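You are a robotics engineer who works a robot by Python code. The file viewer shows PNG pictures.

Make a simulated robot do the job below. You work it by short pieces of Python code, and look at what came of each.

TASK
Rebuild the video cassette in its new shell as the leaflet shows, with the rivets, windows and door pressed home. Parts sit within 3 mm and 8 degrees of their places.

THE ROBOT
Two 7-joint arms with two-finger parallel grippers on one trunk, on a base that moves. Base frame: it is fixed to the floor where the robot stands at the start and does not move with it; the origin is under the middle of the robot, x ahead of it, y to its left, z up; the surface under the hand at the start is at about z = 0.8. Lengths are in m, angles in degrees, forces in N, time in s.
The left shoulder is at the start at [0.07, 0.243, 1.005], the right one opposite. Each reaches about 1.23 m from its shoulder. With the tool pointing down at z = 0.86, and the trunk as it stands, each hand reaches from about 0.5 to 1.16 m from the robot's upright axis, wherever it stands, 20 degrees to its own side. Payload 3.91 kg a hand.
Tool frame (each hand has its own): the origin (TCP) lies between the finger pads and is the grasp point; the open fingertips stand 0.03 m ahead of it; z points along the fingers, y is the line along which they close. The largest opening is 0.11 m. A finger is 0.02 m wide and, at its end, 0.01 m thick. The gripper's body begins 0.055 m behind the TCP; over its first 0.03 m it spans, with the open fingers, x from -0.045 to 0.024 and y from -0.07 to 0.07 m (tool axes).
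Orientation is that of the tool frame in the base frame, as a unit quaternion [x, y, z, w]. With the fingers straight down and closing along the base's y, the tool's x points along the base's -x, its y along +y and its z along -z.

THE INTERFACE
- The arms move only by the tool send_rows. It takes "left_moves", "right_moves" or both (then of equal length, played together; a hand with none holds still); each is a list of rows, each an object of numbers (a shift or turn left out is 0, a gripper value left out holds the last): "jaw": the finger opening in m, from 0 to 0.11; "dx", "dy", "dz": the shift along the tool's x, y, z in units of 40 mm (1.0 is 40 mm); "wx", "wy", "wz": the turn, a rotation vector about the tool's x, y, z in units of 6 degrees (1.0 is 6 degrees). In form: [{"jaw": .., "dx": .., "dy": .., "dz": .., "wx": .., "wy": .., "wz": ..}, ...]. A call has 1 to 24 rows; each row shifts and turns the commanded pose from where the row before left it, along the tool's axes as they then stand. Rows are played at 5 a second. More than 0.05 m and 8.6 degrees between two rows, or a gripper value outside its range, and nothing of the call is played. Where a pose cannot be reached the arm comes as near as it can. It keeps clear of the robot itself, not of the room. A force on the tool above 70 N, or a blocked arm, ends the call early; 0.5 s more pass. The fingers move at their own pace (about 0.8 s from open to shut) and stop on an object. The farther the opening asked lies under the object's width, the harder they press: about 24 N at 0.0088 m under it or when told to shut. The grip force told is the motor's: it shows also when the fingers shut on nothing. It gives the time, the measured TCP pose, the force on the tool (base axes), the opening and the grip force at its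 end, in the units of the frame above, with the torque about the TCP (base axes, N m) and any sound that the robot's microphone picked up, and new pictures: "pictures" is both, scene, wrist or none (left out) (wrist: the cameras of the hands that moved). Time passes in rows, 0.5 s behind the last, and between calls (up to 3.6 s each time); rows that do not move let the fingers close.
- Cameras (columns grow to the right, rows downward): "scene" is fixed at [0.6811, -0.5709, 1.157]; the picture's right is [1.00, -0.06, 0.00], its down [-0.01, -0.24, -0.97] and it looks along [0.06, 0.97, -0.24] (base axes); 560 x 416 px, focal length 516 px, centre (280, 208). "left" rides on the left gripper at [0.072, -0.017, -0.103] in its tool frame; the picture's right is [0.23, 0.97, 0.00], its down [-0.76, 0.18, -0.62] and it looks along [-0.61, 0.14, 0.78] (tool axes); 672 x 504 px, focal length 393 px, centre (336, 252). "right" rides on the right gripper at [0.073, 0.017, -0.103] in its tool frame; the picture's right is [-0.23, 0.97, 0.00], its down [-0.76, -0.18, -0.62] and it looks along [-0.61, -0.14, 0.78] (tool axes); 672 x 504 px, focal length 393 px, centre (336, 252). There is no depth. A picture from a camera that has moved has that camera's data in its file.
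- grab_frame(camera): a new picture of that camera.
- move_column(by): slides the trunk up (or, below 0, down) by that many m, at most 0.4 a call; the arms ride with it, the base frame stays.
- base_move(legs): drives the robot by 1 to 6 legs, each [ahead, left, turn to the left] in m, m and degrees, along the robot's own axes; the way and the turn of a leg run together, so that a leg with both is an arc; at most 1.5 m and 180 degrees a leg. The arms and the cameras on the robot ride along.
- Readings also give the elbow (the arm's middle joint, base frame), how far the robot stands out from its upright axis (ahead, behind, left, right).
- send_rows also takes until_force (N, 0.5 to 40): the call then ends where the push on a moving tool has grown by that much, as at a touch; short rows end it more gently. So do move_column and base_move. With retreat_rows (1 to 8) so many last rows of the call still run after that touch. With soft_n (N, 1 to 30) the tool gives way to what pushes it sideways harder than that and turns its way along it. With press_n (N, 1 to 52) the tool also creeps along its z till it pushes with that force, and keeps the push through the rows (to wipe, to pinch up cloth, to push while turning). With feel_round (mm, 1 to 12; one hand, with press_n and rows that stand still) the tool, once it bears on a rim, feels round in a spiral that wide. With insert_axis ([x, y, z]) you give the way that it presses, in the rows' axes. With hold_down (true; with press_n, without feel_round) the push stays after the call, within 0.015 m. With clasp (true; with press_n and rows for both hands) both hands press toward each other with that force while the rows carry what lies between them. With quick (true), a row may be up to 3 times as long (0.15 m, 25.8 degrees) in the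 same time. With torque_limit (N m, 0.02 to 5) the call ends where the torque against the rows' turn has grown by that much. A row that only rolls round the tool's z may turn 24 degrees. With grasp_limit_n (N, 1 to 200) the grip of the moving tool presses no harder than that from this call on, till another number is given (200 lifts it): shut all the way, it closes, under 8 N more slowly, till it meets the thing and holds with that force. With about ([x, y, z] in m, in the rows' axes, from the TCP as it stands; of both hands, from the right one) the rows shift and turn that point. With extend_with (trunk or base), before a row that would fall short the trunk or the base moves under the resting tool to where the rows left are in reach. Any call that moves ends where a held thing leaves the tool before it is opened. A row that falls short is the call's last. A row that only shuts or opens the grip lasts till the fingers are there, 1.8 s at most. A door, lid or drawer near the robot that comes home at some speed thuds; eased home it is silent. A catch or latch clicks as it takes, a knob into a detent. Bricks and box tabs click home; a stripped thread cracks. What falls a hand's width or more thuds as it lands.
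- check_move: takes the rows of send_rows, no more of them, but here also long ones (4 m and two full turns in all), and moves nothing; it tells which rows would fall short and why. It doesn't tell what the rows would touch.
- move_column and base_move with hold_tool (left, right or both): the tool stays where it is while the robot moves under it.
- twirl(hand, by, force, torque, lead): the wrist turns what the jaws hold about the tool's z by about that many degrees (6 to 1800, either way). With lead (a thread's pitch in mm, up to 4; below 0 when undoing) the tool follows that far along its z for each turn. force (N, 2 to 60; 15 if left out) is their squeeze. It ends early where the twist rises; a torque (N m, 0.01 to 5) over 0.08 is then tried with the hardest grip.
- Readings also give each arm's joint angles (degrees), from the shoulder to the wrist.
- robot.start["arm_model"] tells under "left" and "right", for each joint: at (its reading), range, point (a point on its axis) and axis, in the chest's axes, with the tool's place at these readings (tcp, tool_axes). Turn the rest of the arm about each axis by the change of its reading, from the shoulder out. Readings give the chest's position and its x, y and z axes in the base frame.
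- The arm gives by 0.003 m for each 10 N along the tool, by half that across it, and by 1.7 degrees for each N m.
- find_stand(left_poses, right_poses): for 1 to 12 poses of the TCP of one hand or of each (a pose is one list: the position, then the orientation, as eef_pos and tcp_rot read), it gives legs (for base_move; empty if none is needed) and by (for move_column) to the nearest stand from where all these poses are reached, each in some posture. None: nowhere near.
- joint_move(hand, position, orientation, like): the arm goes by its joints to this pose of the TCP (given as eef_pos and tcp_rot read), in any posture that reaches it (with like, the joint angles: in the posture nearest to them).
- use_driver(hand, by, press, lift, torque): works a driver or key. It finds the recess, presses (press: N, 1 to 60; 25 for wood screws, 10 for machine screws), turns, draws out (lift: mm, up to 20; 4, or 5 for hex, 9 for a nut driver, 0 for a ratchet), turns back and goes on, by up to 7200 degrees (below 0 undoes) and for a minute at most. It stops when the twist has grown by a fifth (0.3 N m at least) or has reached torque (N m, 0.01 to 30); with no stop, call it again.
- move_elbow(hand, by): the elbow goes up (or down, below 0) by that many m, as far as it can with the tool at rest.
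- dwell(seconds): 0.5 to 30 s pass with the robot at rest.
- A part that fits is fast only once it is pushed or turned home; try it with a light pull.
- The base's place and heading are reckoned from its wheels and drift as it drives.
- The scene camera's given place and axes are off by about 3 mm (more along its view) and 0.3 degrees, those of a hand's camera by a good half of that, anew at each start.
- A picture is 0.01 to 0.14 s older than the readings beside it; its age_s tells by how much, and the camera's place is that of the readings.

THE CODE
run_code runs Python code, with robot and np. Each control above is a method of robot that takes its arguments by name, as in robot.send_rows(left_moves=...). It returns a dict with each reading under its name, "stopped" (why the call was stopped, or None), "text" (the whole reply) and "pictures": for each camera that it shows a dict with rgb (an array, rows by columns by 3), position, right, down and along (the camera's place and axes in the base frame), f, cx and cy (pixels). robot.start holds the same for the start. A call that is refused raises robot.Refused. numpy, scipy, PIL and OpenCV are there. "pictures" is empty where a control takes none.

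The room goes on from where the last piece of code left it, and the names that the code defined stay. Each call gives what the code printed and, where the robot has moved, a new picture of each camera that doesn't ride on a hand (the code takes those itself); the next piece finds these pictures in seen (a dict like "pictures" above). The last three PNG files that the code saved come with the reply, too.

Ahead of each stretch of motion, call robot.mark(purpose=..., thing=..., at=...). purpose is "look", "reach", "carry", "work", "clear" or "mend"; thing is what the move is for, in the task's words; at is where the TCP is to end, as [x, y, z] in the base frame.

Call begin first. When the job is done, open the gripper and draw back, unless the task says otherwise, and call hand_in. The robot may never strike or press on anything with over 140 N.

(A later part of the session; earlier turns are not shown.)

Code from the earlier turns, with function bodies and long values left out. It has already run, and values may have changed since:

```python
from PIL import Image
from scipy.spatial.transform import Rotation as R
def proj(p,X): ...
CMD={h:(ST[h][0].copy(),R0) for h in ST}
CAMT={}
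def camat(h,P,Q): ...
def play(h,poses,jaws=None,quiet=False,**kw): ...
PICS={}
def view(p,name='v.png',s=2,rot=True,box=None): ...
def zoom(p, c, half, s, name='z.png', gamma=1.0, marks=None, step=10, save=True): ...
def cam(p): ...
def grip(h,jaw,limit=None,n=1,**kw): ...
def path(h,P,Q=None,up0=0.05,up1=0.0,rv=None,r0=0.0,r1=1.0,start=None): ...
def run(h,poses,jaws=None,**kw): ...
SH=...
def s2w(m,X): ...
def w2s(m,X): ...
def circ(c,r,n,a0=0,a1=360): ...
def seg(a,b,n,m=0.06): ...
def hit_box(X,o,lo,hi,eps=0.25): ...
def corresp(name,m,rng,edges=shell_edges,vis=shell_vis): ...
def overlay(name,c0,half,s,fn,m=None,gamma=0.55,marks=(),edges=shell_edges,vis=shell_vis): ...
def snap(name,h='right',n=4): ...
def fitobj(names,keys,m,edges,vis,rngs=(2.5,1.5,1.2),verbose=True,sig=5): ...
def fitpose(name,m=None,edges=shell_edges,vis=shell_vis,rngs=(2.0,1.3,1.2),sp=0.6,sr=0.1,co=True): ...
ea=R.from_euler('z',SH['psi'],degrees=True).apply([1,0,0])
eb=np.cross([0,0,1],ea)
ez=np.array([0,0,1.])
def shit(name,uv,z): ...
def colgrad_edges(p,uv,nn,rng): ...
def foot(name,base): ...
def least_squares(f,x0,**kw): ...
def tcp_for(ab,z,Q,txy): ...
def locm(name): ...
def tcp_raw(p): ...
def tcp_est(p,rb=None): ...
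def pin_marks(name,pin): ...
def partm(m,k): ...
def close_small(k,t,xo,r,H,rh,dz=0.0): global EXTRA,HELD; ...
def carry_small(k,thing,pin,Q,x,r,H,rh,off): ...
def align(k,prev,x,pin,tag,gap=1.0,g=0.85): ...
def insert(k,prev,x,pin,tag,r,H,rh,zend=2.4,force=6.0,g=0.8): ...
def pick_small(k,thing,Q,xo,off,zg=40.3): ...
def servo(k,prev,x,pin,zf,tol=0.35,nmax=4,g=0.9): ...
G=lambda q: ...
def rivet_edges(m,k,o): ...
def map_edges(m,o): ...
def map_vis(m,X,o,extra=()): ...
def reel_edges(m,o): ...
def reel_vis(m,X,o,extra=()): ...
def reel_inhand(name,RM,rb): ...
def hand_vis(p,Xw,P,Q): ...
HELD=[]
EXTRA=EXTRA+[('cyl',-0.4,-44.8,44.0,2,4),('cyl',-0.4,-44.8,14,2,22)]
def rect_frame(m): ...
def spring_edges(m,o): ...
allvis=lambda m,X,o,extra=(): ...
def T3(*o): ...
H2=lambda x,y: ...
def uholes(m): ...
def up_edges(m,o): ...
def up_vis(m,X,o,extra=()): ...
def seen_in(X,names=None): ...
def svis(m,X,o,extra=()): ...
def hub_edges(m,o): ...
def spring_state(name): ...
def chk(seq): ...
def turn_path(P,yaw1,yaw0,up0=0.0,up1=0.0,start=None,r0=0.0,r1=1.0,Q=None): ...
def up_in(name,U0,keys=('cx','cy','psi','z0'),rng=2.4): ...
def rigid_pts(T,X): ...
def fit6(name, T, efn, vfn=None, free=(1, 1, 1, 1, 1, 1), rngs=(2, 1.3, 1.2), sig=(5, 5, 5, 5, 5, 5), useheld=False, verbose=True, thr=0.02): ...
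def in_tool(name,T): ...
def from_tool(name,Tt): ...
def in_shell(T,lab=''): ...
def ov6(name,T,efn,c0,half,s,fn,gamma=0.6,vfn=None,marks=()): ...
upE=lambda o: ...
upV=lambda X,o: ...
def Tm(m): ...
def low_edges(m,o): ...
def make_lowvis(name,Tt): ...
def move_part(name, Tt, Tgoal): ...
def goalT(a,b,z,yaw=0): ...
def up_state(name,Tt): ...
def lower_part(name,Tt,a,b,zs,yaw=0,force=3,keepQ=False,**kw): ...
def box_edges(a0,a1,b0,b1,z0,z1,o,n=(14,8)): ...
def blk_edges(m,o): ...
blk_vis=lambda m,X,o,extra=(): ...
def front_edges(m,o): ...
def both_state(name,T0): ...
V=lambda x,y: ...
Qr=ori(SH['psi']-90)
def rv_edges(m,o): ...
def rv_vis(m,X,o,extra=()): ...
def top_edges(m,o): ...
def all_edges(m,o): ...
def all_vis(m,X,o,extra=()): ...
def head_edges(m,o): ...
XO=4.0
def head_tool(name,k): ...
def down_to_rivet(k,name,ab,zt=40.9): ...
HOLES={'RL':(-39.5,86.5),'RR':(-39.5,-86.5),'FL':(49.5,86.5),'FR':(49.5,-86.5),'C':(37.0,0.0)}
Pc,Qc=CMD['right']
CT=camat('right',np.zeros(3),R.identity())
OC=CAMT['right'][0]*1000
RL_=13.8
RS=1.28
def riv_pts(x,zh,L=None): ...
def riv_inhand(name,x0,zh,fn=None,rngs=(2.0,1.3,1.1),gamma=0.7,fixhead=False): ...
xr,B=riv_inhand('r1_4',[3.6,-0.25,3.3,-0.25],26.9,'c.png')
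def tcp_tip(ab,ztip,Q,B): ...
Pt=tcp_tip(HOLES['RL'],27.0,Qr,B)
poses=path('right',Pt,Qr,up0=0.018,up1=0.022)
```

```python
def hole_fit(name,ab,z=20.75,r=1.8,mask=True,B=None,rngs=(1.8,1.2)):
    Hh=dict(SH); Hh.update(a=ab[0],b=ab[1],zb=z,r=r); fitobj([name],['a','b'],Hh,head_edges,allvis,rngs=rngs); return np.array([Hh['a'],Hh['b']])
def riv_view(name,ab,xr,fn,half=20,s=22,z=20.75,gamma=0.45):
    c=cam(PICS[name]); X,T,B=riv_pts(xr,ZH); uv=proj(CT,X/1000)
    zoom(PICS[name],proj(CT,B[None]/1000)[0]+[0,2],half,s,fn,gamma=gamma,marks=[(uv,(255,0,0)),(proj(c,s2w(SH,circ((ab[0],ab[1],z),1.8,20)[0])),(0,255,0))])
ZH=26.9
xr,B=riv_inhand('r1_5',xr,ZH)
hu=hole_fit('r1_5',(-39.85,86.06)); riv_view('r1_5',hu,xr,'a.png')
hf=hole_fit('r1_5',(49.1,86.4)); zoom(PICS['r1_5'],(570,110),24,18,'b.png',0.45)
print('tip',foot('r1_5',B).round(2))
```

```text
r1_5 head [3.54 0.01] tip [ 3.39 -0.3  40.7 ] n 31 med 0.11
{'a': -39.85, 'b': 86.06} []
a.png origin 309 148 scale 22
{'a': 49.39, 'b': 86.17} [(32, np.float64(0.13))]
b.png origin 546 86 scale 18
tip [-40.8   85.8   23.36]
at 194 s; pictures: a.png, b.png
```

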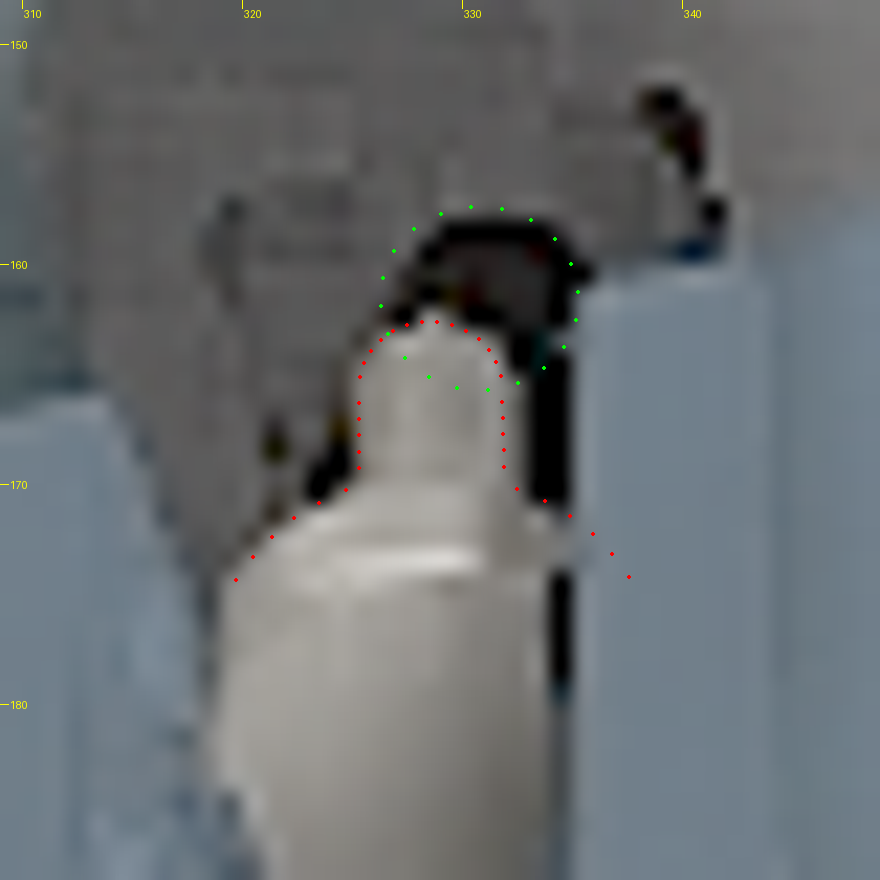

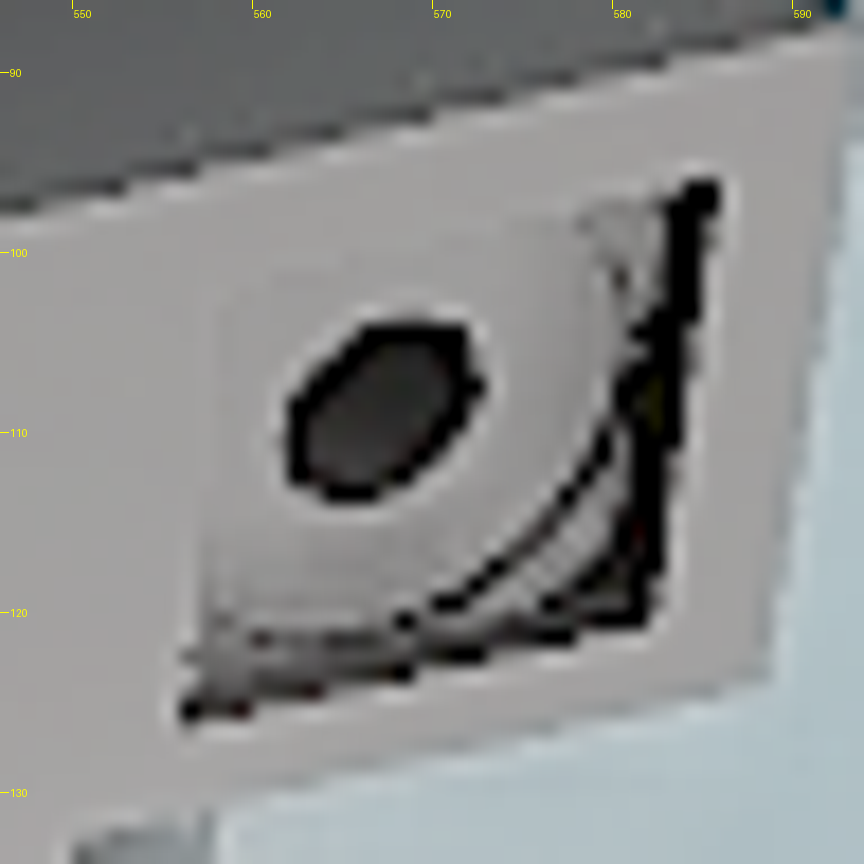

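```python
def riv_state(name,xr,n=4):
    snap(name,n=n); fitpose(name,edges=all_edges,vis=all_vis); x,B=riv_inhand(name,xr,ZH); f=foot(name,B); print('tip',f.round(2)); return x,B,f
def shift(d,n=1,**kw):
    Pc,Qc=CMD['right']; d=np.array(d,float)
    return play('right',[(Pc+(ea*d[0]+eb*d[1]+ez*d[2])*(i+1)/n/1000,Qc) for i in range(n)],**kw)
tg=np.array([-39.57,86.25]); f=foot('r1_5',B)
shift([tg[0]-f[0],tg[1]-f[1],-1.0],2)
xr,B,f=riv_state('r1_6',xr); riv_view('r1_6',(-39.62,86.08),xr,'a.png',z=21.25)
```

```text
t 194.7 stopped None pos [0.5386, 0.4682, 0.8721] rot [0.619, 0.786, -0.001, 0.001] F [-0.3, -0.7, -0.2] T [-0.01, -0.04, 0.01] w 0.0067 gf 22.4
    ["right joints allow a turn about the tool's z of: [160.0, -170.0]"]
r1_6 n 146 med 0.23 d [-0.13 -0.69 -0.75  0.03 -0.08 -0.05] | tcp(shell) [-39.43  82.92  63.65] rot [-0.01 -0.05 90.25] | tcp-cmd [-1.06 -1.01 -3.05]
r1_6 head [ 3.48 -0.08] tip [ 3.42 -0.28 40.7 ] n 30 med 0.13
tip [-39.66  86.32  22.95]
a.png origin 309 148 scale 22
at 195 s; pictures: scene, a.png
```

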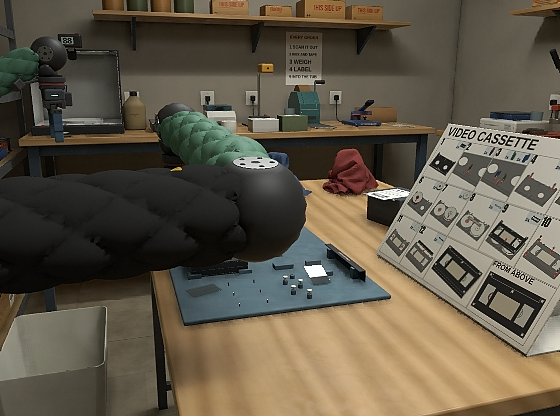

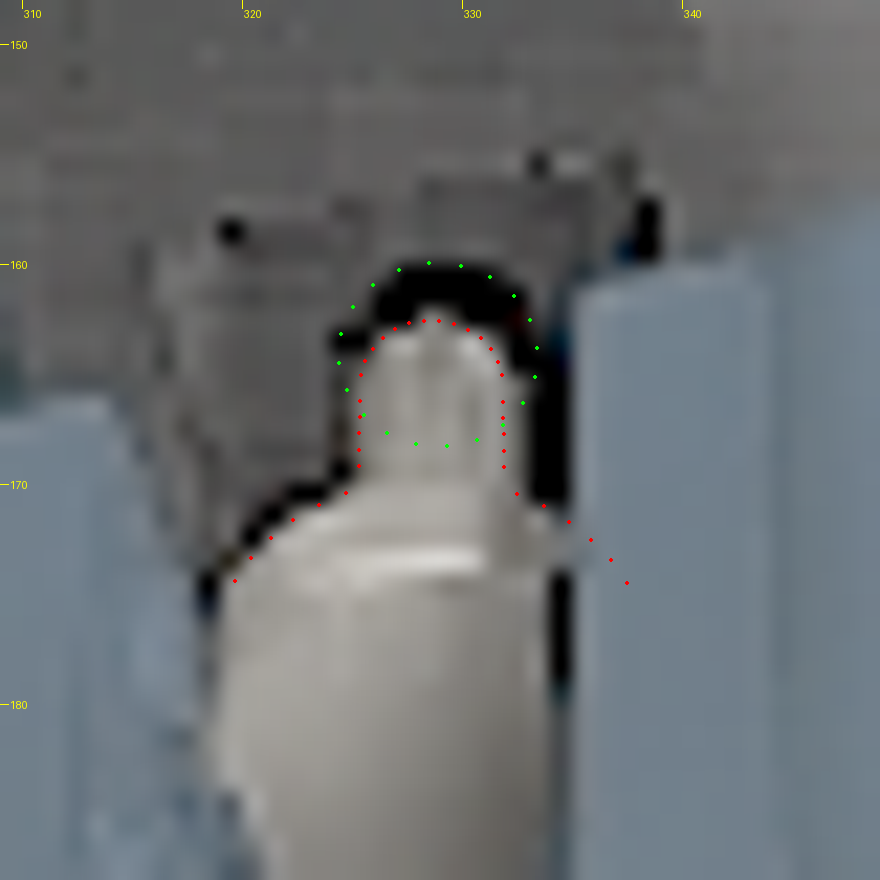

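```python
Pc,Qc=CMD['right']
r=play('right',[(Pc+(ea*0.1-ez*z)/1000,Qc) for z in (0.8,1.5,2.2,2.9,3.6,4.4,5.4,6.4,7.3,8.1)],until_force=2.0)
snap('r1_7'); fitpose('r1_7',edges=all_edges,vis=all_vis); print('tip',foot('r1_7',B).round(2)); riv_view('r1_7',(-39.62,86.08),xr,'a.png',z=21.25,half=24,s=18)
print([l for l in r['text'].split('\n') if 'sound' in l or 'click' in l])
```

```text
t 196.5 stopped stopped in row 6 (right hand): the force on the tool changed by as much as was asked; the commanded pose now lies on the row's line, as far along as the tool got pos [0.5388, 0.469, 0.8714] rot [0.619, 0.786, -0.001, 0.001] F [0.2, 0.4, 0.2] T [0.02, 0.0, -0.01] w 0.0067 gf 21.7
    ["right joints allow a turn about the tool's z of: [160.0, -170.0]", "stopped in row 6 (right hand): the force on the tool changed by as much as was asked; the commanded pose now lies on the row's line, as far along as the tool got"]
r1_7 n 143 med 0.28 d [ 0.47 -1.22 -0.73  0.06 -0.07 -0.01] | tcp(shell) [-38.65  82.53  62.68] rot [-0.01 -0.01 90.23] | tcp-cmd [ 0.95 -1.06 -1.12]
tip [-38.91  85.95  21.98]
a.png origin 305 144 scale 18
[]
at 196 s; pictures: scene, a.png
```

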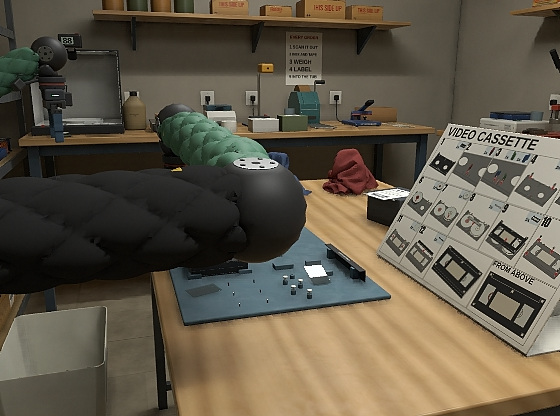

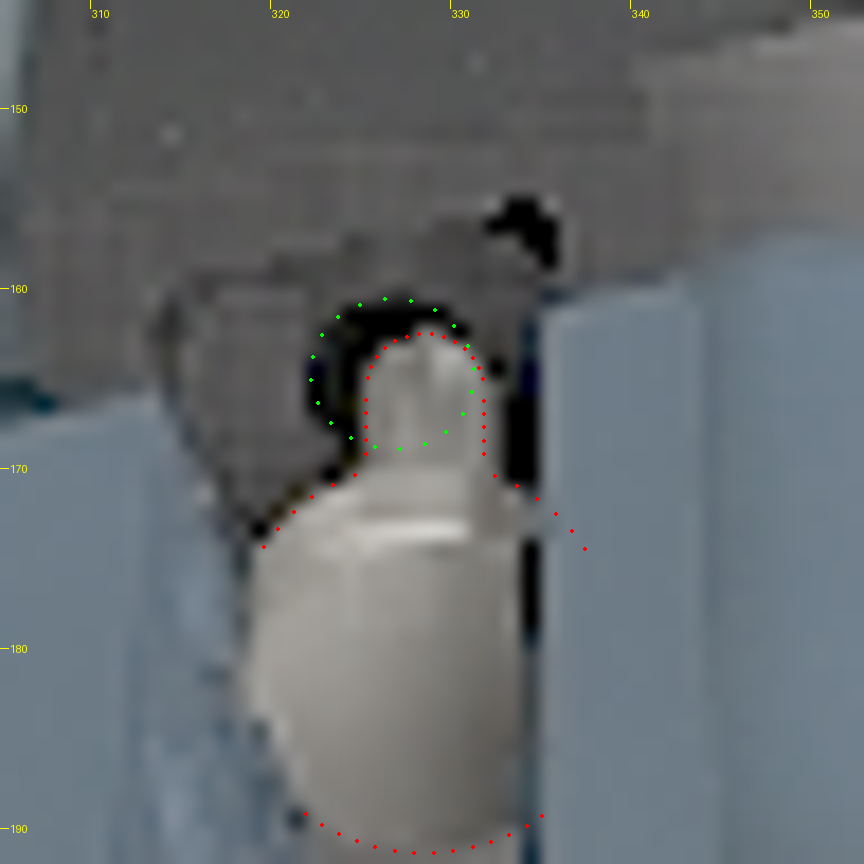

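```python
def rows_rel(ds,jaws=None,**kw):
    Pc,Qc=CMD['right']; return play('right',[(Pc+(ea*d[0]+eb*d[1]+ez*d[2])/1000,Qc) for d in ds],jaws,**kw)
r=rows_rel([(-0.5,0.15,0),(-0.75,0.25,-0.4),(-0.8,0.25,-1.0)])
xr,B,f=riv_state('r1_8',xr); riv_view('r1_8',(-39.62,86.08),xr,'a.png',z=21.25)
```

```text
t 197.2 stopped None pos [0.5382, 0.468, 0.8698] rot [0.619, 0.786, -0.001, 0.001] F [0.2, 0.1, 0.1] T [0.03, -0.02, -0.03] w 0.0067 gf 22.2
    ["right joints allow a turn about the tool's z of: [160.0, -170.0]"]
r1_8 n 149 med 0.26 d [ 0.76 -1.14 -0.21  0.06 -0.08  0.01] | tcp(shell) [-39.47  82.11  62.07] rot [-0.   -0.04 90.24] | tcp-cmd [ 1.1  -1.72 -0.73]
r1_8 head [ 3.54 -0.  ] tip [ 3.42 -0.3  40.7 ] n 31 med 0.09
tip [-39.73  85.52  21.38]
a.png origin 309 148 scale 22
at 197 s; pictures: scene, a.png
```

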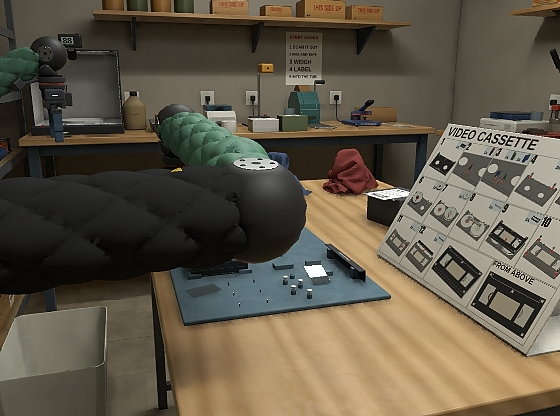

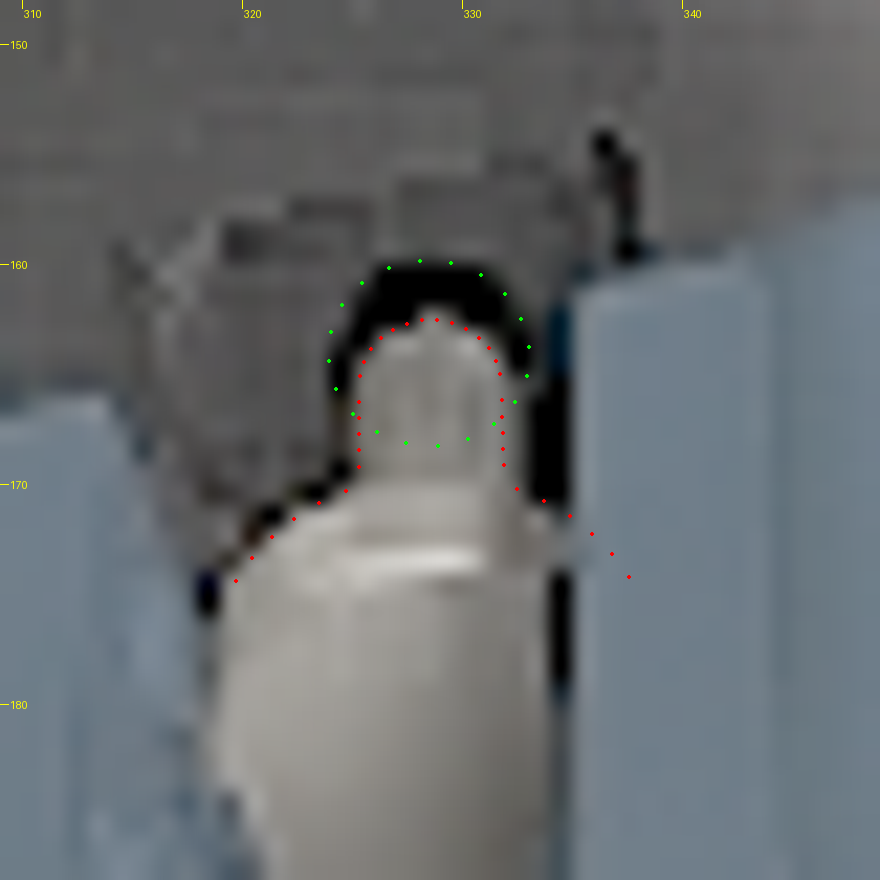

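```python
r=rows_rel([(0.05,0.7,-0.1),(0.05,0.75,-0.6),(0.05,0.75,-1.2)])
xr,B,f=riv_state('r1_9',xr); riv_view('r1_9',(-39.62,86.08),xr,'a.png',z=21.25)
```

```text
t 197.9 stopped None pos [0.538, 0.4696, 0.8693] rot [0.619, 0.786, -0.001, 0.001] F [0.5, -0.3, 0.2] T [0.0, -0.01, 0.0] w 0.0067 gf 22.2
    ["right joints allow a turn about the tool's z of: [160.0, -170.0]"]
r1_9 n 147 med 0.33 d [ 0.62 -1.82 -1.18  0.05 -0.05  0.07] | tcp(shell) [-39.18  82.91  60.91] rot [ 0.06 -0.05 90.17] | tcp-cmd [ 1.32 -1.61 -0.69]
r1_9 head [ 3.53 -0.01] tip [ 3.31 -0.32 40.69] n 31 med 0.11
tip [-39.49  86.17  20.21]
a.png origin 309 148 scale 22
at 198 s; pictures: scene, a.png
```

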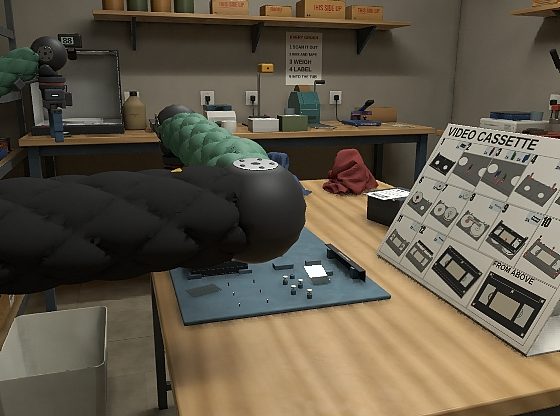

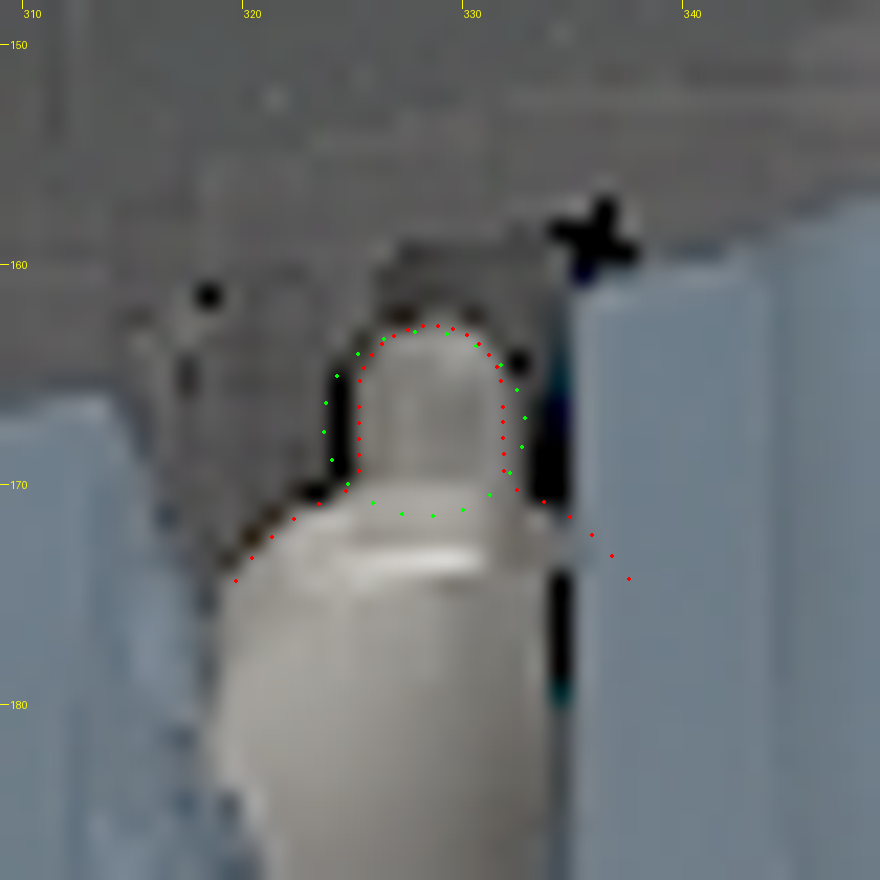

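```python
def sounds(r): return [l for l in r['text'].split('\n') if any(w in l.lower() for w in ('sound','click','heard','thud','crack'))]
r=rows_rel([(0,0.15,-0.6),(0,0.2,-1.3),(0,0.2,-2.2),(0,0.2,-3.2),(0,0.2,-4.3),(0,0.2,-5.3)],until_force=3.0); print(sounds(r))
snap('r1_10'); fitpose('r1_10',edges=all_edges,vis=all_vis); print('tip',foot('r1_10',B).round(2)); riv_view('r1_10',(-39.62,86.08),xr,'a.png',z=21.25,half=28,s=16)
```

```text
t 199.0 stopped stopped in row 3 (right hand): the force on the tool changed by as much as was asked; the commanded pose now lies on the row's line, as far along as the tool got pos [0.5392, 0.47, 0.869] rot [0.619, 0.786, -0.001, 0.001] F [-0.1, -0.9, 2.2] T [-0.02, -0.01, 0.03] w 0.0067 gf 22.0
    ["right joints allow a turn about the tool's z of: [160.0, -170.0]", "stopped in row 3 (right hand): the force on the tool changed by as much as was asked; the commanded pose now lies on the row's line, as far along as the tool got"]
[]
r1_10 n 120 med 0.39 d [ 0.73 -0.75 -0.72  0.06 -0.06  0.09] | tcp(shell) [-38.68  83.73  60.57] rot [ 0.05 -0.05 90.15] | tcp-cmd [ 0.24 -0.9  -0.83]
tip [-38.99  87.    19.87]
a.png origin 301 140 scale 16
at 199 s; pictures: scene, a.png
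```

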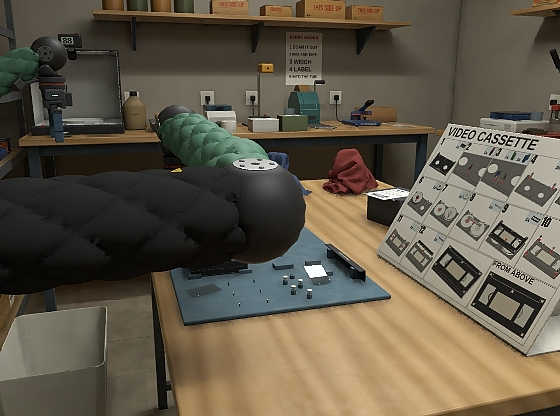

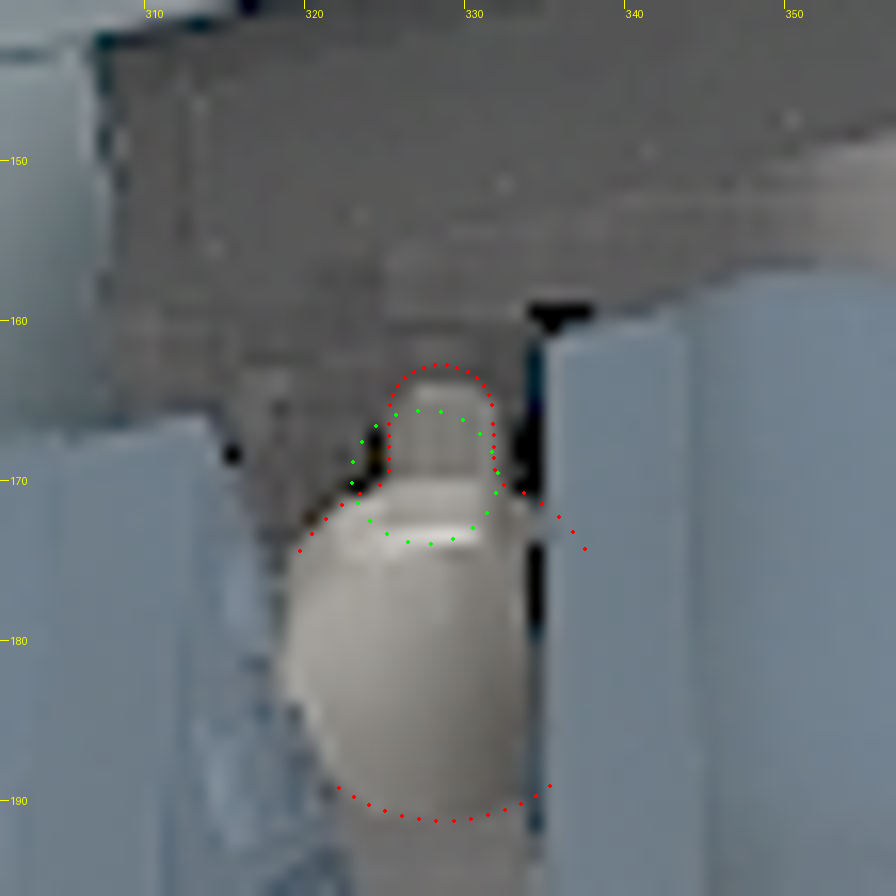

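```python
n='r1_5'
print('bottom',[shit(n,uv,-0.2).round(1).tolist() for uv in [(294,118.3),(348.6,105),V(178,910),V(307,880)]])
for z in (4,5,6): print(z,[shit(n,uv,z).round(1).tolist() for uv in [(293.3,123.5),(349.8,110.5),(352.3,124.2),(305,162),V(163,903),V(296,872),V(295,843)]])
n='r1_1'
print('bottom',[shit(n,uv,-0.2).round(1).tolist() for uv in [(112,36.7),(138.5,88.5)]])
for z in (4,5,6): print(z,[shit(n,uv,z).round(1).tolist() for uv in [(103,40.3),(87,45),(132,94.5)]])
```

```text
bottom [[-52.9, 99.3, -0.2], [-29.1, 99.3, -0.2], [62.8, 99.1, -0.2], [39.0, 99.3, -0.2]]
4 [[-53.0, 98.6, 4.0], [-28.9, 98.4, 4.0], [-29.1, 92.6, 4.0], [-53.1, 80.7, 4.0], [63.5, 98.6, 4.0], [39.5, 98.7, 4.0], [40.0, 93.2, 4.0]]
5 [[-52.8, 99.0, 5.0], [-28.9, 98.8, 5.0], [-29.1, 93.0, 5.0], [-52.9, 81.2, 5.0], [63.0, 98.9, 5.0], [39.2, 99.1, 5.0], [39.7, 93.5, 5.0]]
6 [[-52.6, 99.3, 6.0], [-28.8, 99.1, 6.0], [-29.0, 93.3, 6.0], [-52.7, 81.6, 6.0], [62.5, 99.2, 6.0], [38.8, 99.4, 6.0], [39.3, 93.9, 6.0]]
bottom [[63.5, -83.1, -0.2], [63.2, -100.5, -0.2]]
4 [[62.2, -83.1, 4.0], [56.1, -83.1, 4.0], [62.0, -101.1, 4.0]]
5 [[62.7, -83.1, 5.0], [56.7, -83.1, 5.0], [62.6, -100.9, 5.0]]
6 [[63.3, -83.0, 6.0], [57.3, -83.0, 6.0], [63.2, -100.7, 6.0]]
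at 199 s; pictures: none, as the robot has not moved
```

```python
SH.update(Nl=99.4,Nr=-100.5,Nf=63.0,Nb=-52.8,Nh=5.8,Nt=6.0,Nla=24.0,Nlb=18.0)
def nest_edges(m,o):
    E=[]; H=m['Nh']; t=m['Nt']
    for ao,sa in ((m['Nf'],-1),(m['Nb'],1)):
        for bo,sb in ((m['Nl'],-1),(m['Nr'],1)):
            A1=ao+sa*m['Nla']; B1=bo+sb*m['Nlb']; ai=ao+sa*t; bi=bo+sb*t
            def add(pa,pb,z,n,v=True):
                X,T=seg(pa+(z,),pb+(z,),n,0.12); E.append((X if v else X+[0,0,-500.],T))
            add((ao,bo),(A1,bo),H,10); add((ao,bo),(ao,B1),H,8); add((A1,bo),(A1,bi),H,4); add((ao,B1),(ai,B1),H,4); add((A1,bi),(ai,bi),H,6); add((ai,bi),(ai,B1),H,4)
            add((ao,bo),(A1,bo),-0.2,10,(o[1]-bo)*sb<0); add((ao,bo),(ao,B1),-0.2,8,(o[0]-ao)*sa<0); add((A1,bo),(A1,bi),-0.2,4,(o[0]-A1)*sa>0); add((ao,B1),(ai,B1),-0.2,4,(o[1]-B1)*sb>0)
    return np.vstack([e[0] for e in E]),np.vstack([e[1] for e in E])
def nest_vis(m,X,o,extra=()):
    return (X[:,2]>-100)&~hit_box(X,o,(-47,-94,0),(57,94,24.5),0)
NN=len(nest_edges(SH,np.array([0,0,200.]))[0])
cand=[n for n in PICS if 'pose' in PICS[n] and n.split('_')[0][:2] in ('sh','g1','g2','or','wh','re','rw','bl','gr') and n[:3]!='red']
good=[]
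for n in cand:
    k=corresp(n,SH,2.0,nest_edges,nest_vis)
    if len(k['idx'])>=30: good.append((n,len(k['idx'])))
print(good)
Nm=dict(SH); fitobj([g[0] for g in good],['Nl','Nr','Nf','Nb','Nh','Nt','Nla','Nlb'],Nm,nest_edges,nest_vis,rngs=(2.5,1.5,1.2))
```

```text
[('sh1', 59), ('sh2', 38), ('sh3', 42), ('sh4', 42), ('sh5', 39), ('sh6', 40), ('bl1', 36), ('bl2', 36), ('bl4', 39), ('bl5', 36), ('bl6', 35), ('bl7', 43), ('g1_1', 34), ('g1_2', 32), ('g1_3', 33), ('g1_4', 68), ('g1_5', 66), ('g1_5b', 71), ('g1_6', 70), ('g1_7', 72), ('g1_8', 68), ('g1_9', 72), ('g1_10', 72), ('orange_4', 67), ('orange_5', 66), ('orange_5b', 68), ('orange_s63', 65), ('orange_s64', 67), ('orange_6', 67), ('orange_7', 71), ('or_10', 77), ('re1', 39), ('re2', 31), ('re3', 34)]
{'Nl': 99.86, 'Nr': -99.95, 'Nf': 62.25, 'Nb': -52.74, 'Nh': 6.55, 'Nt': 5.68, 'Nla': 23.05, 'Nlb': 17.78} [(59, np.float64(0.37)), (45, np.float64(0.34)), (44, np.float64(0.14)), (44, np.float64(0.23)), (43, np.float64(0.47)), (46, np.float64(0.14)), (35, np.float64(0.45)), (35, np.float64(0.59)), (36, np.float64(0.5)), (39, np.float64(0.19)), (34, np.float64(0.51)), (38, np.float64(0.8)), (31, np.float64(0.28)), (31, np.float64(0.32)), (31, np.float64(0.29)), (42, np.float64(0.88)), (37, np.float64(0.43)), (72, np.float64(0.21)), (72, np.float64(0.19)), (72, np.float64(0.28)), (72, np.float64(0.19)), (71, np.float64(0.49)), (73, np.float64(0.52)), (47, np.float64(0.4)), (47, np.float64(0.35)), (42, np.float64(0.32)), (43, np.float64(0.38)), (43, np.float64(0.34)), (44, np.float64(0.42)), (38, np.float64(0.73)), (65, np.float64(0.99)), (33, np.float64(0.52)), (28, np.float64(0.58)), (30, np.float64(0.18))]
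at 199 s; pictures: none, as the robot has not moved
```

```python
for n in ['g1_6','g1_8','orange_6']:
    PICS[n]['extra']=[e for e in PICS[n]['extra']]
    fitpose(n,vis=svis)
overlay('g1_8',(260,150),(150,100),4,'a.png',Nm,0.7,edges=nest_edges,vis=nest_vis)
overlay('r1_9',(440,110),(170,70),4,'b.png',Nm,0.7,edges=nest_edges,vis=nest_vis)
```

```text
g1_6 n 192 med 0.15 d [ 0.1   0.46 -0.33 -0.07 -0.03 -0.03] | tcp(shell) [49.37 67.81 54.5 ] rot [-0.08 -0.   90.1 ] | tcp-cmd [0.47 0.53 0.59]
g1_8 n 192 med 0.14 d [-0.85 -0.61 -0.16 -0.06 -0.04  0.03] | tcp(shell) [48.62 67.79 54.19] rot [-0.01  0.14 90.09] | tcp-cmd [-0.25 -0.66  0.39]
orange_6 n 222 med 0.18 d [-0.31 -1.08  0.88 -0.15 -0.   -0.04] | tcp(shell) [50.26 48.24 56.04] rot [-0.04 -0.57 90.04] | tcp-cmd [-0.16 -1.08  0.84]
a.png origin 110 50 scale 4
b.png origin 270 40 scale 4
at 199 s; pictures: a.png, b.png
```

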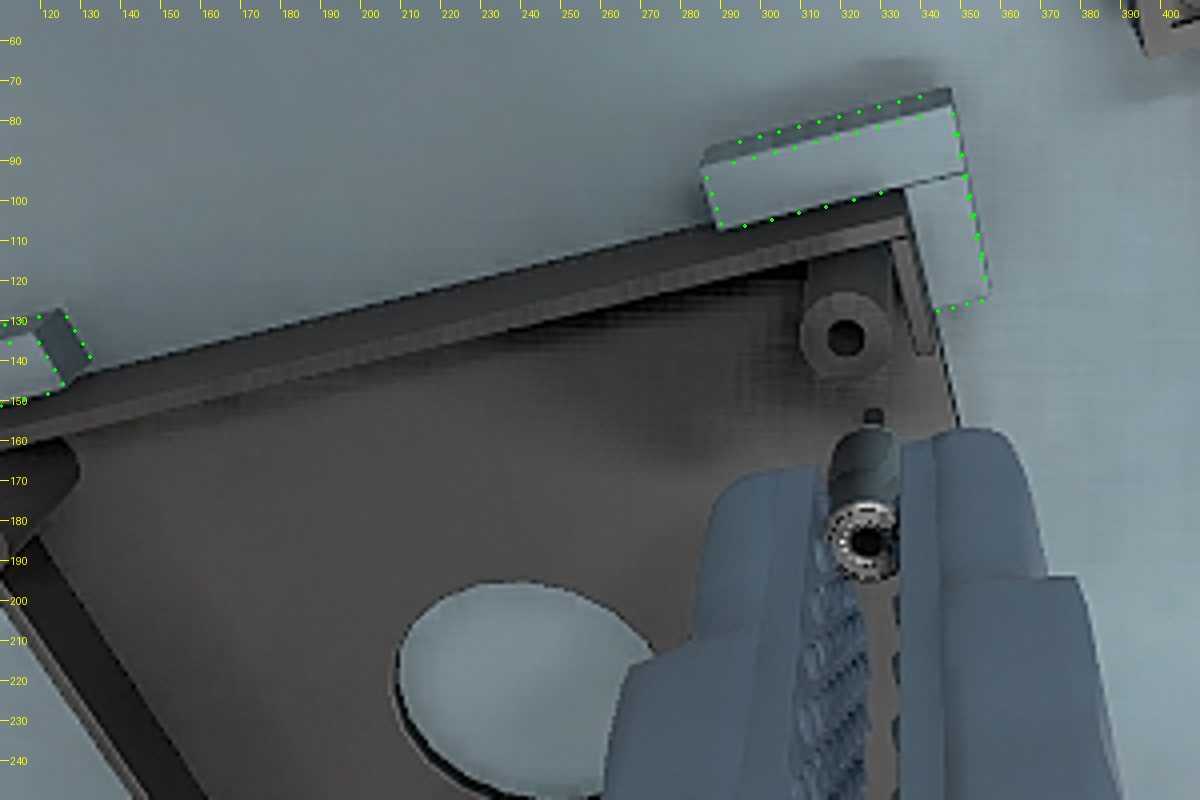

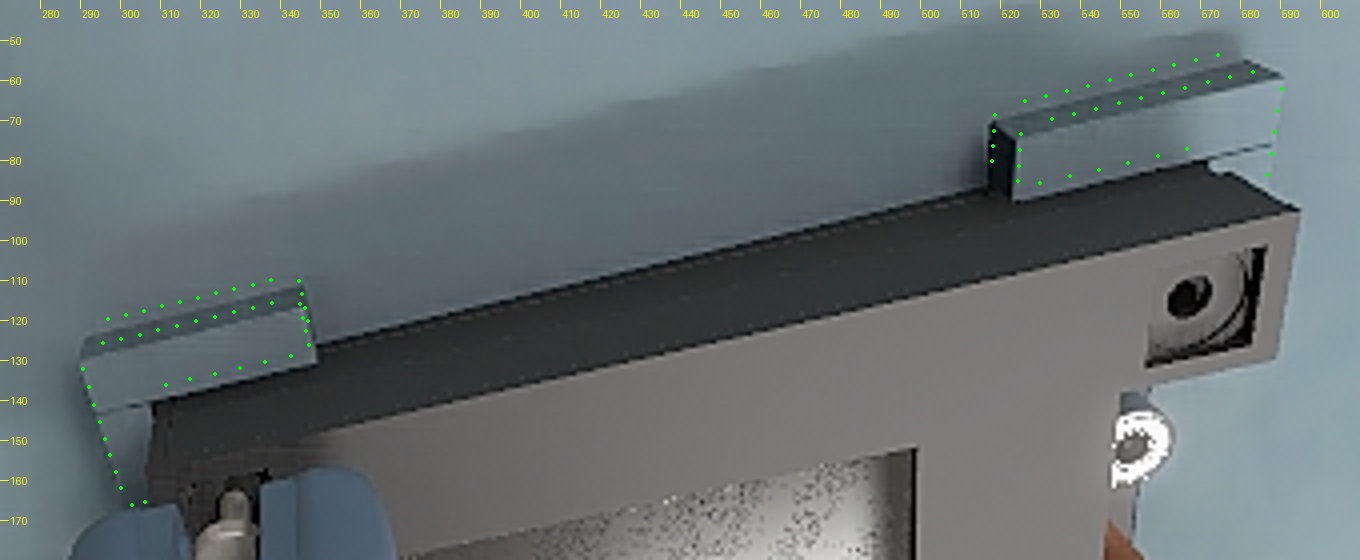

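```python
L=['g1_6','g1_8','orange_6','g1_9','orange_7','sh1','sh3']
for n in L[3:]: fitpose(n,vis=svis)
def nest_vis_low(m,X,o,extra=()): return (X[:,2]>-100)&~hit_box(X,o,(-47.3,-94.3,0),(57.3,94.3,12.5),0)
Nm=dict(SH); Nm.update(Nl=100.0,Nr=-100.0,Nf=62.8,Nb=-52.8,Nh=5.8,Nt=6.0,Nla=24.0,Nlb=18.0)
fitobj(L,['Nl','Nr','Nf','Nb','Nh','Nt','Nla','Nlb'],Nm,nest_edges,nest_vis_low,rngs=(1.6,1.2,1.2))
SH.update({k:Nm[k] for k in ['Nl','Nr','Nf','Nb','Nh','Nt','Nla','Nlb']})
def stat_edges(m,o):
    E=[nest_edges(m,o),rv_edges(m,o)]
    return np.vstack([e[0] for e in E]),np.vstack([e[1] for e in E])
def stat_vis(m,X,o,extra=()):
    return np.r_[nest_vis(m,X[:NN],o),rv_vis(m,X[NN:],o,extra)&~hit_box(X[NN:],o,(-47,-94,0),(57,94,24.5),0)]
def low_out(o):
    E=[]
    for (pa,pb,v) in [((-27,93.5),(37,93.5),o[1]>93.5),((-27,-93.5),(37,-93.5),o[1]<-93.5),((-46.34,-80),(-46.34,80),o[0]<-46.4),((56.3,-80),(56.3,80),o[0]>56.4)]:
        X,T=seg(pa+(-0.1,),pb+(-0.1,),24); E.append((X if v else X+[0,0,-500.],T))
    return np.vstack([e[0] for e in E]),np.vstack([e[1] for e in E])
for n in ['r1_5','r1_6','r1_8','r1_9','r1_10']:
    fitpose(n,edges=stat_edges,vis=stat_vis)
    T=fit6(n,goalT(0,0,0),low_out,lambda X,o:X[:,2]>-100,free=(0,1,0,0,0,0),rngs=(2,1.2),verbose=False); in_shell(T,'  lower')
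    T=fit6(n,goalT(0,0.3,12.1,0.1),upE,upV,free=(1,1,1,0,0,1),rngs=(3,1.6,1.2)); in_shell(T,'  upper'); print('  tip',foot(n,B).round(2))
overlay('r1_10',(440,110),(170,70),4,'b.png',SH,0.7,edges=stat_edges,vis=stat_vis)
```

```text
g1_9 n 195 med 0.15 d [ 0.   -0.54  0.25 -0.09 -0.02 -0.02] | tcp(shell) [48.13 66.37 43.43] rot [-0.06  0.06 90.09] | tcp-cmd [-0.59 -1.59  1.1 ]
orange_7 n 210 med 0.18 d [ 1.07 -1.11  0.55 -0.13 -0.03 -0.15] | tcp(shell) [50.05 48.12 44.67] rot [-0.22 -0.66 90.15] | tcp-cmd [-0.34 -0.58  1.95]
sh1 n 571 med 0.13 d [-0.31 -0.69  0.08 -0.06 -0.04 -0.04] | tcp(shell) [-23.42  34.32 138.86] rot [ 0.12 -0.02  8.94] | tcp-cmd [ 0.9  -0.34  1.46]
sh3 n 342 med 0.1 d [ 0.73 -0.14  0.37  0.06 -0.11 -0.07] | tcp(shell) [-28.27   0.71  45.59] rot [ 0.01 -0.01 -0.05] | tcp-cmd [-0.85 -0.31  0.61]
{'Nl': 100.21, 'Nr': -100.04, 'Nf': 62.32, 'Nb': -53.06, 'Nh': 6.47, 'Nt': 5.97, 'Nla': 23.46, 'Nlb': 17.9} [(73, np.float64(0.28)), (73, np.float64(0.12)), (48, np.float64(0.44)), (71, np.float64(0.31)), (40, np.float64(0.96)), (80, np.float64(0.24)), (47, np.float64(0.11))]
r1_5 n 78 med 0.16 d [-0.66 -0.39 -0.12  0.    0.02 -0.  ] | tcp(shell) [-40.79  83.51  64.65] rot [ 0.13 -0.07 90.24] | tcp-cmd [-1.44 -0.03 -3.05]
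  lower at [-0.    0.39  0.  ] rot [0. 0. 0.]
r1_5 n 112 med 0.15 x [-0.39  0.61  0.96  0.16]
  upper at [-0.39  0.91 13.06] rot [0.   0.   0.26]
  tip [-41.12  86.72  23.95]
r1_6 n 76 med 0.13 d [-0.66  0.23 -0.11  0.02  0.01 -0.01] | tcp(shell) [-39.72  83.94  64.29] rot [ 0.05  0.03 90.21] | tcp-cmd [-1.59 -0.08 -2.41]
  lower at [0.   0.39 0.  ] rot [0. 0. 0.]
r1_6 n 108 med 0.16 x [-0.3   0.53  0.84  0.23]
  upper at [-0.3   0.82 12.94] rot [0.   0.   0.33]
  tip [-40.06  87.24  23.59]
r1_8 n 78 med 0.16 d [ 0.28 -0.06  0.22  0.01 -0.01  0.02] | tcp(shell) [-39.68  83.27  62.51] rot [ 0.08 -0.   90.23] | tcp-cmd [ 0.62 -0.64 -0.3 ]
  lower at [0.  0.4 0. ] rot [0. 0. 0.]
r1_8 n 112 med 0.18 x [-0.34  0.76  0.86  0.18]
  upper at [-0.34  1.06 12.96] rot [0.   0.   0.28]
  tip [-40.02  86.54  21.81]
r1_9 n 75 med 0.16 d [ 0.09 -0.09 -0.39  0.01  0.01  0.01] | tcp(shell) [-39.29  84.71  61.7 ] rot [ 0.13 -0.02 90.23] | tcp-cmd [0.79 0.11 0.09]
  lower at [-0.    0.38  0.  ] rot [0. 0. 0.]
r1_9 n 106 med 0.18 x [-0.37  1.46  1.42  0.11]
  upper at [-0.38  1.76 13.52] rot [0.   0.   0.21]
  tip [-39.64  87.95  21.  ]
r1_10 n 76 med 0.19 d [ 0.39  0.51 -0.49  0.02  0.01  0.03] | tcp(shell) [-38.72  85.03  60.8 ] rot [ 0.12 -0.01 90.21] | tcp-cmd [-0.1   0.35 -0.6 ]
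  lower at [-0.    0.46  0.  ] rot [0. 0. 0.]
r1_10 n 109 med 0.22 x [-0.01  1.3   1.24 -0.27]
  upper at [-0.02  1.6  13.34] rot [ 0.    0.   -0.17]
  tip [-39.07  88.28  20.1 ]
b.png origin 270 40 scale 4
at 199 s; pictures: b.png
```

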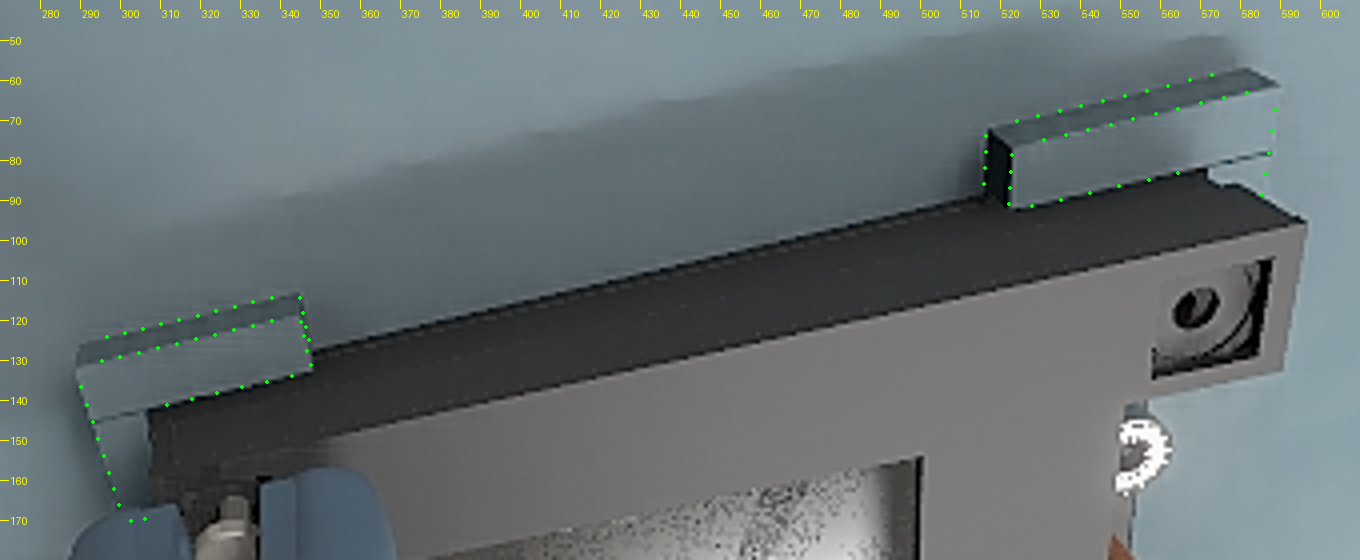

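```python
def rstate(name,view_=True):
    snap(name); fitpose(name,edges=stat_edges,vis=stat_vis)
    T=fit6(name,goalT(0,0.6,12.6,0.0),upE,upV,free=(1,1,1,0,0,1),rngs=(3,1.6,1.2),verbose=False); in_shell(T,'  upper'); f=foot(name,B); print('  tip',f.round(2))
    return T,f
r=rows_rel([(-0.25,-0.5,0),(-0.5,-1.05,0),(-0.5,-1.1,-0.4)])
T,f=rstate('r1_11')
W=Image.new('RGB',(1200,600)); W.paste(zoom(PICS['r1_11'],(329,172),20,15,gamma=0.45,save=False),(0,0)); W.paste(zoom(PICS['r1_11'],(570,116),20,15,gamma=0.45,save=False),(600,0)); W.save('a.png')
```

```text
t 199.7 stopped None pos [0.539, 0.4687, 0.8683] rot [0.619, 0.786, -0.001, 0.002] F [1.1, 0.2, -0.2] T [0.0, -0.04, 0.01] w 0.0067 gf 22.2
    ["right joints allow a turn about the tool's z of: [160.0, -170.0]"]
r1_11 n 73 med 0.21 d [ 0.07 -0.1  -0.57  0.01  0.01  0.01] | tcp(shell) [-39.83  84.25  60.16] rot [ 0.12 -0.02 90.22] | tcp-cmd [-0.78  0.52 -0.85]
  upper at [-0.27  1.58 13.31] rot [0.   0.   0.02]
  tip [-40.18  87.5   19.46]
at 200 s; pictures: scene, a.png
```

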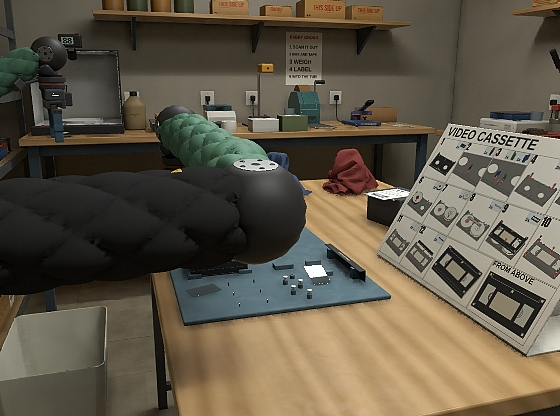

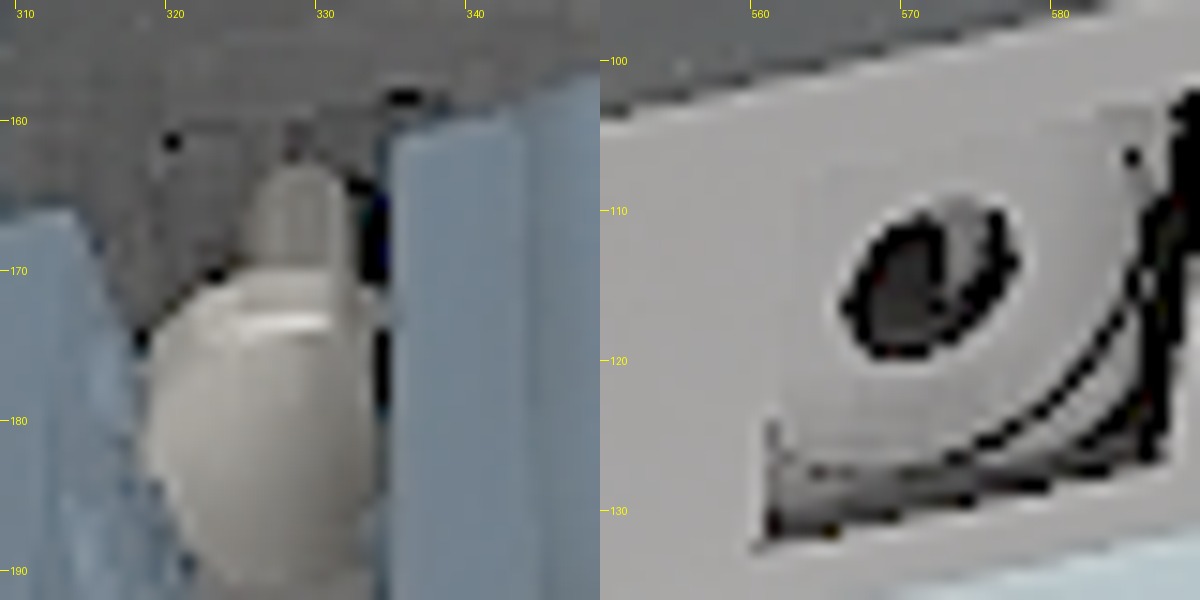

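```python
r=rows_rel([(0.1,-0.15,-0.7),(0.1,-0.25,-1.6),(0.1,-0.3,-2.6),(0.1,-0.3,-3.6),(0.1,-0.3,-4.4)],until_force=4.0); print(sounds(r))
T,f=rstate('r1_12')
W=Image.new('RGB',(1200,600)); W.paste(zoom(PICS['r1_12'],(329,172),20,15,gamma=0.45,save=False),(0,0)); W.paste(zoom(PICS['r1_12'],(574,119),20,15,gamma=0.45,save=False),(600,0)); W.save('a.png')
```

```text
t 201.1 stopped None pos [0.5379, 0.4698, 0.8638] rot [0.619, 0.786, -0.001, 0.002] F [-0.1, -0.3, 0.9] T [0.04, -0.03, -0.02] w 0.0067 gf 22.6
    ["right joints allow a turn about the tool's z of: [160.0, -170.0]"]
[]
r1_12 n 76 med 0.17 d [ 0.31 -0.54 -0.24 -0.   -0.    0.  ] | tcp(shell) [-40.19  84.05  56.25] rot [ 0.16 -0.13 90.21] | tcp-cmd [-1.25  0.5  -0.36]
  upper at [-0.76  1.63 13.44] rot [0.   0.   0.29]
  tip [-40.51  87.22  15.54]
at 201 s; pictures: scene, a.png
```

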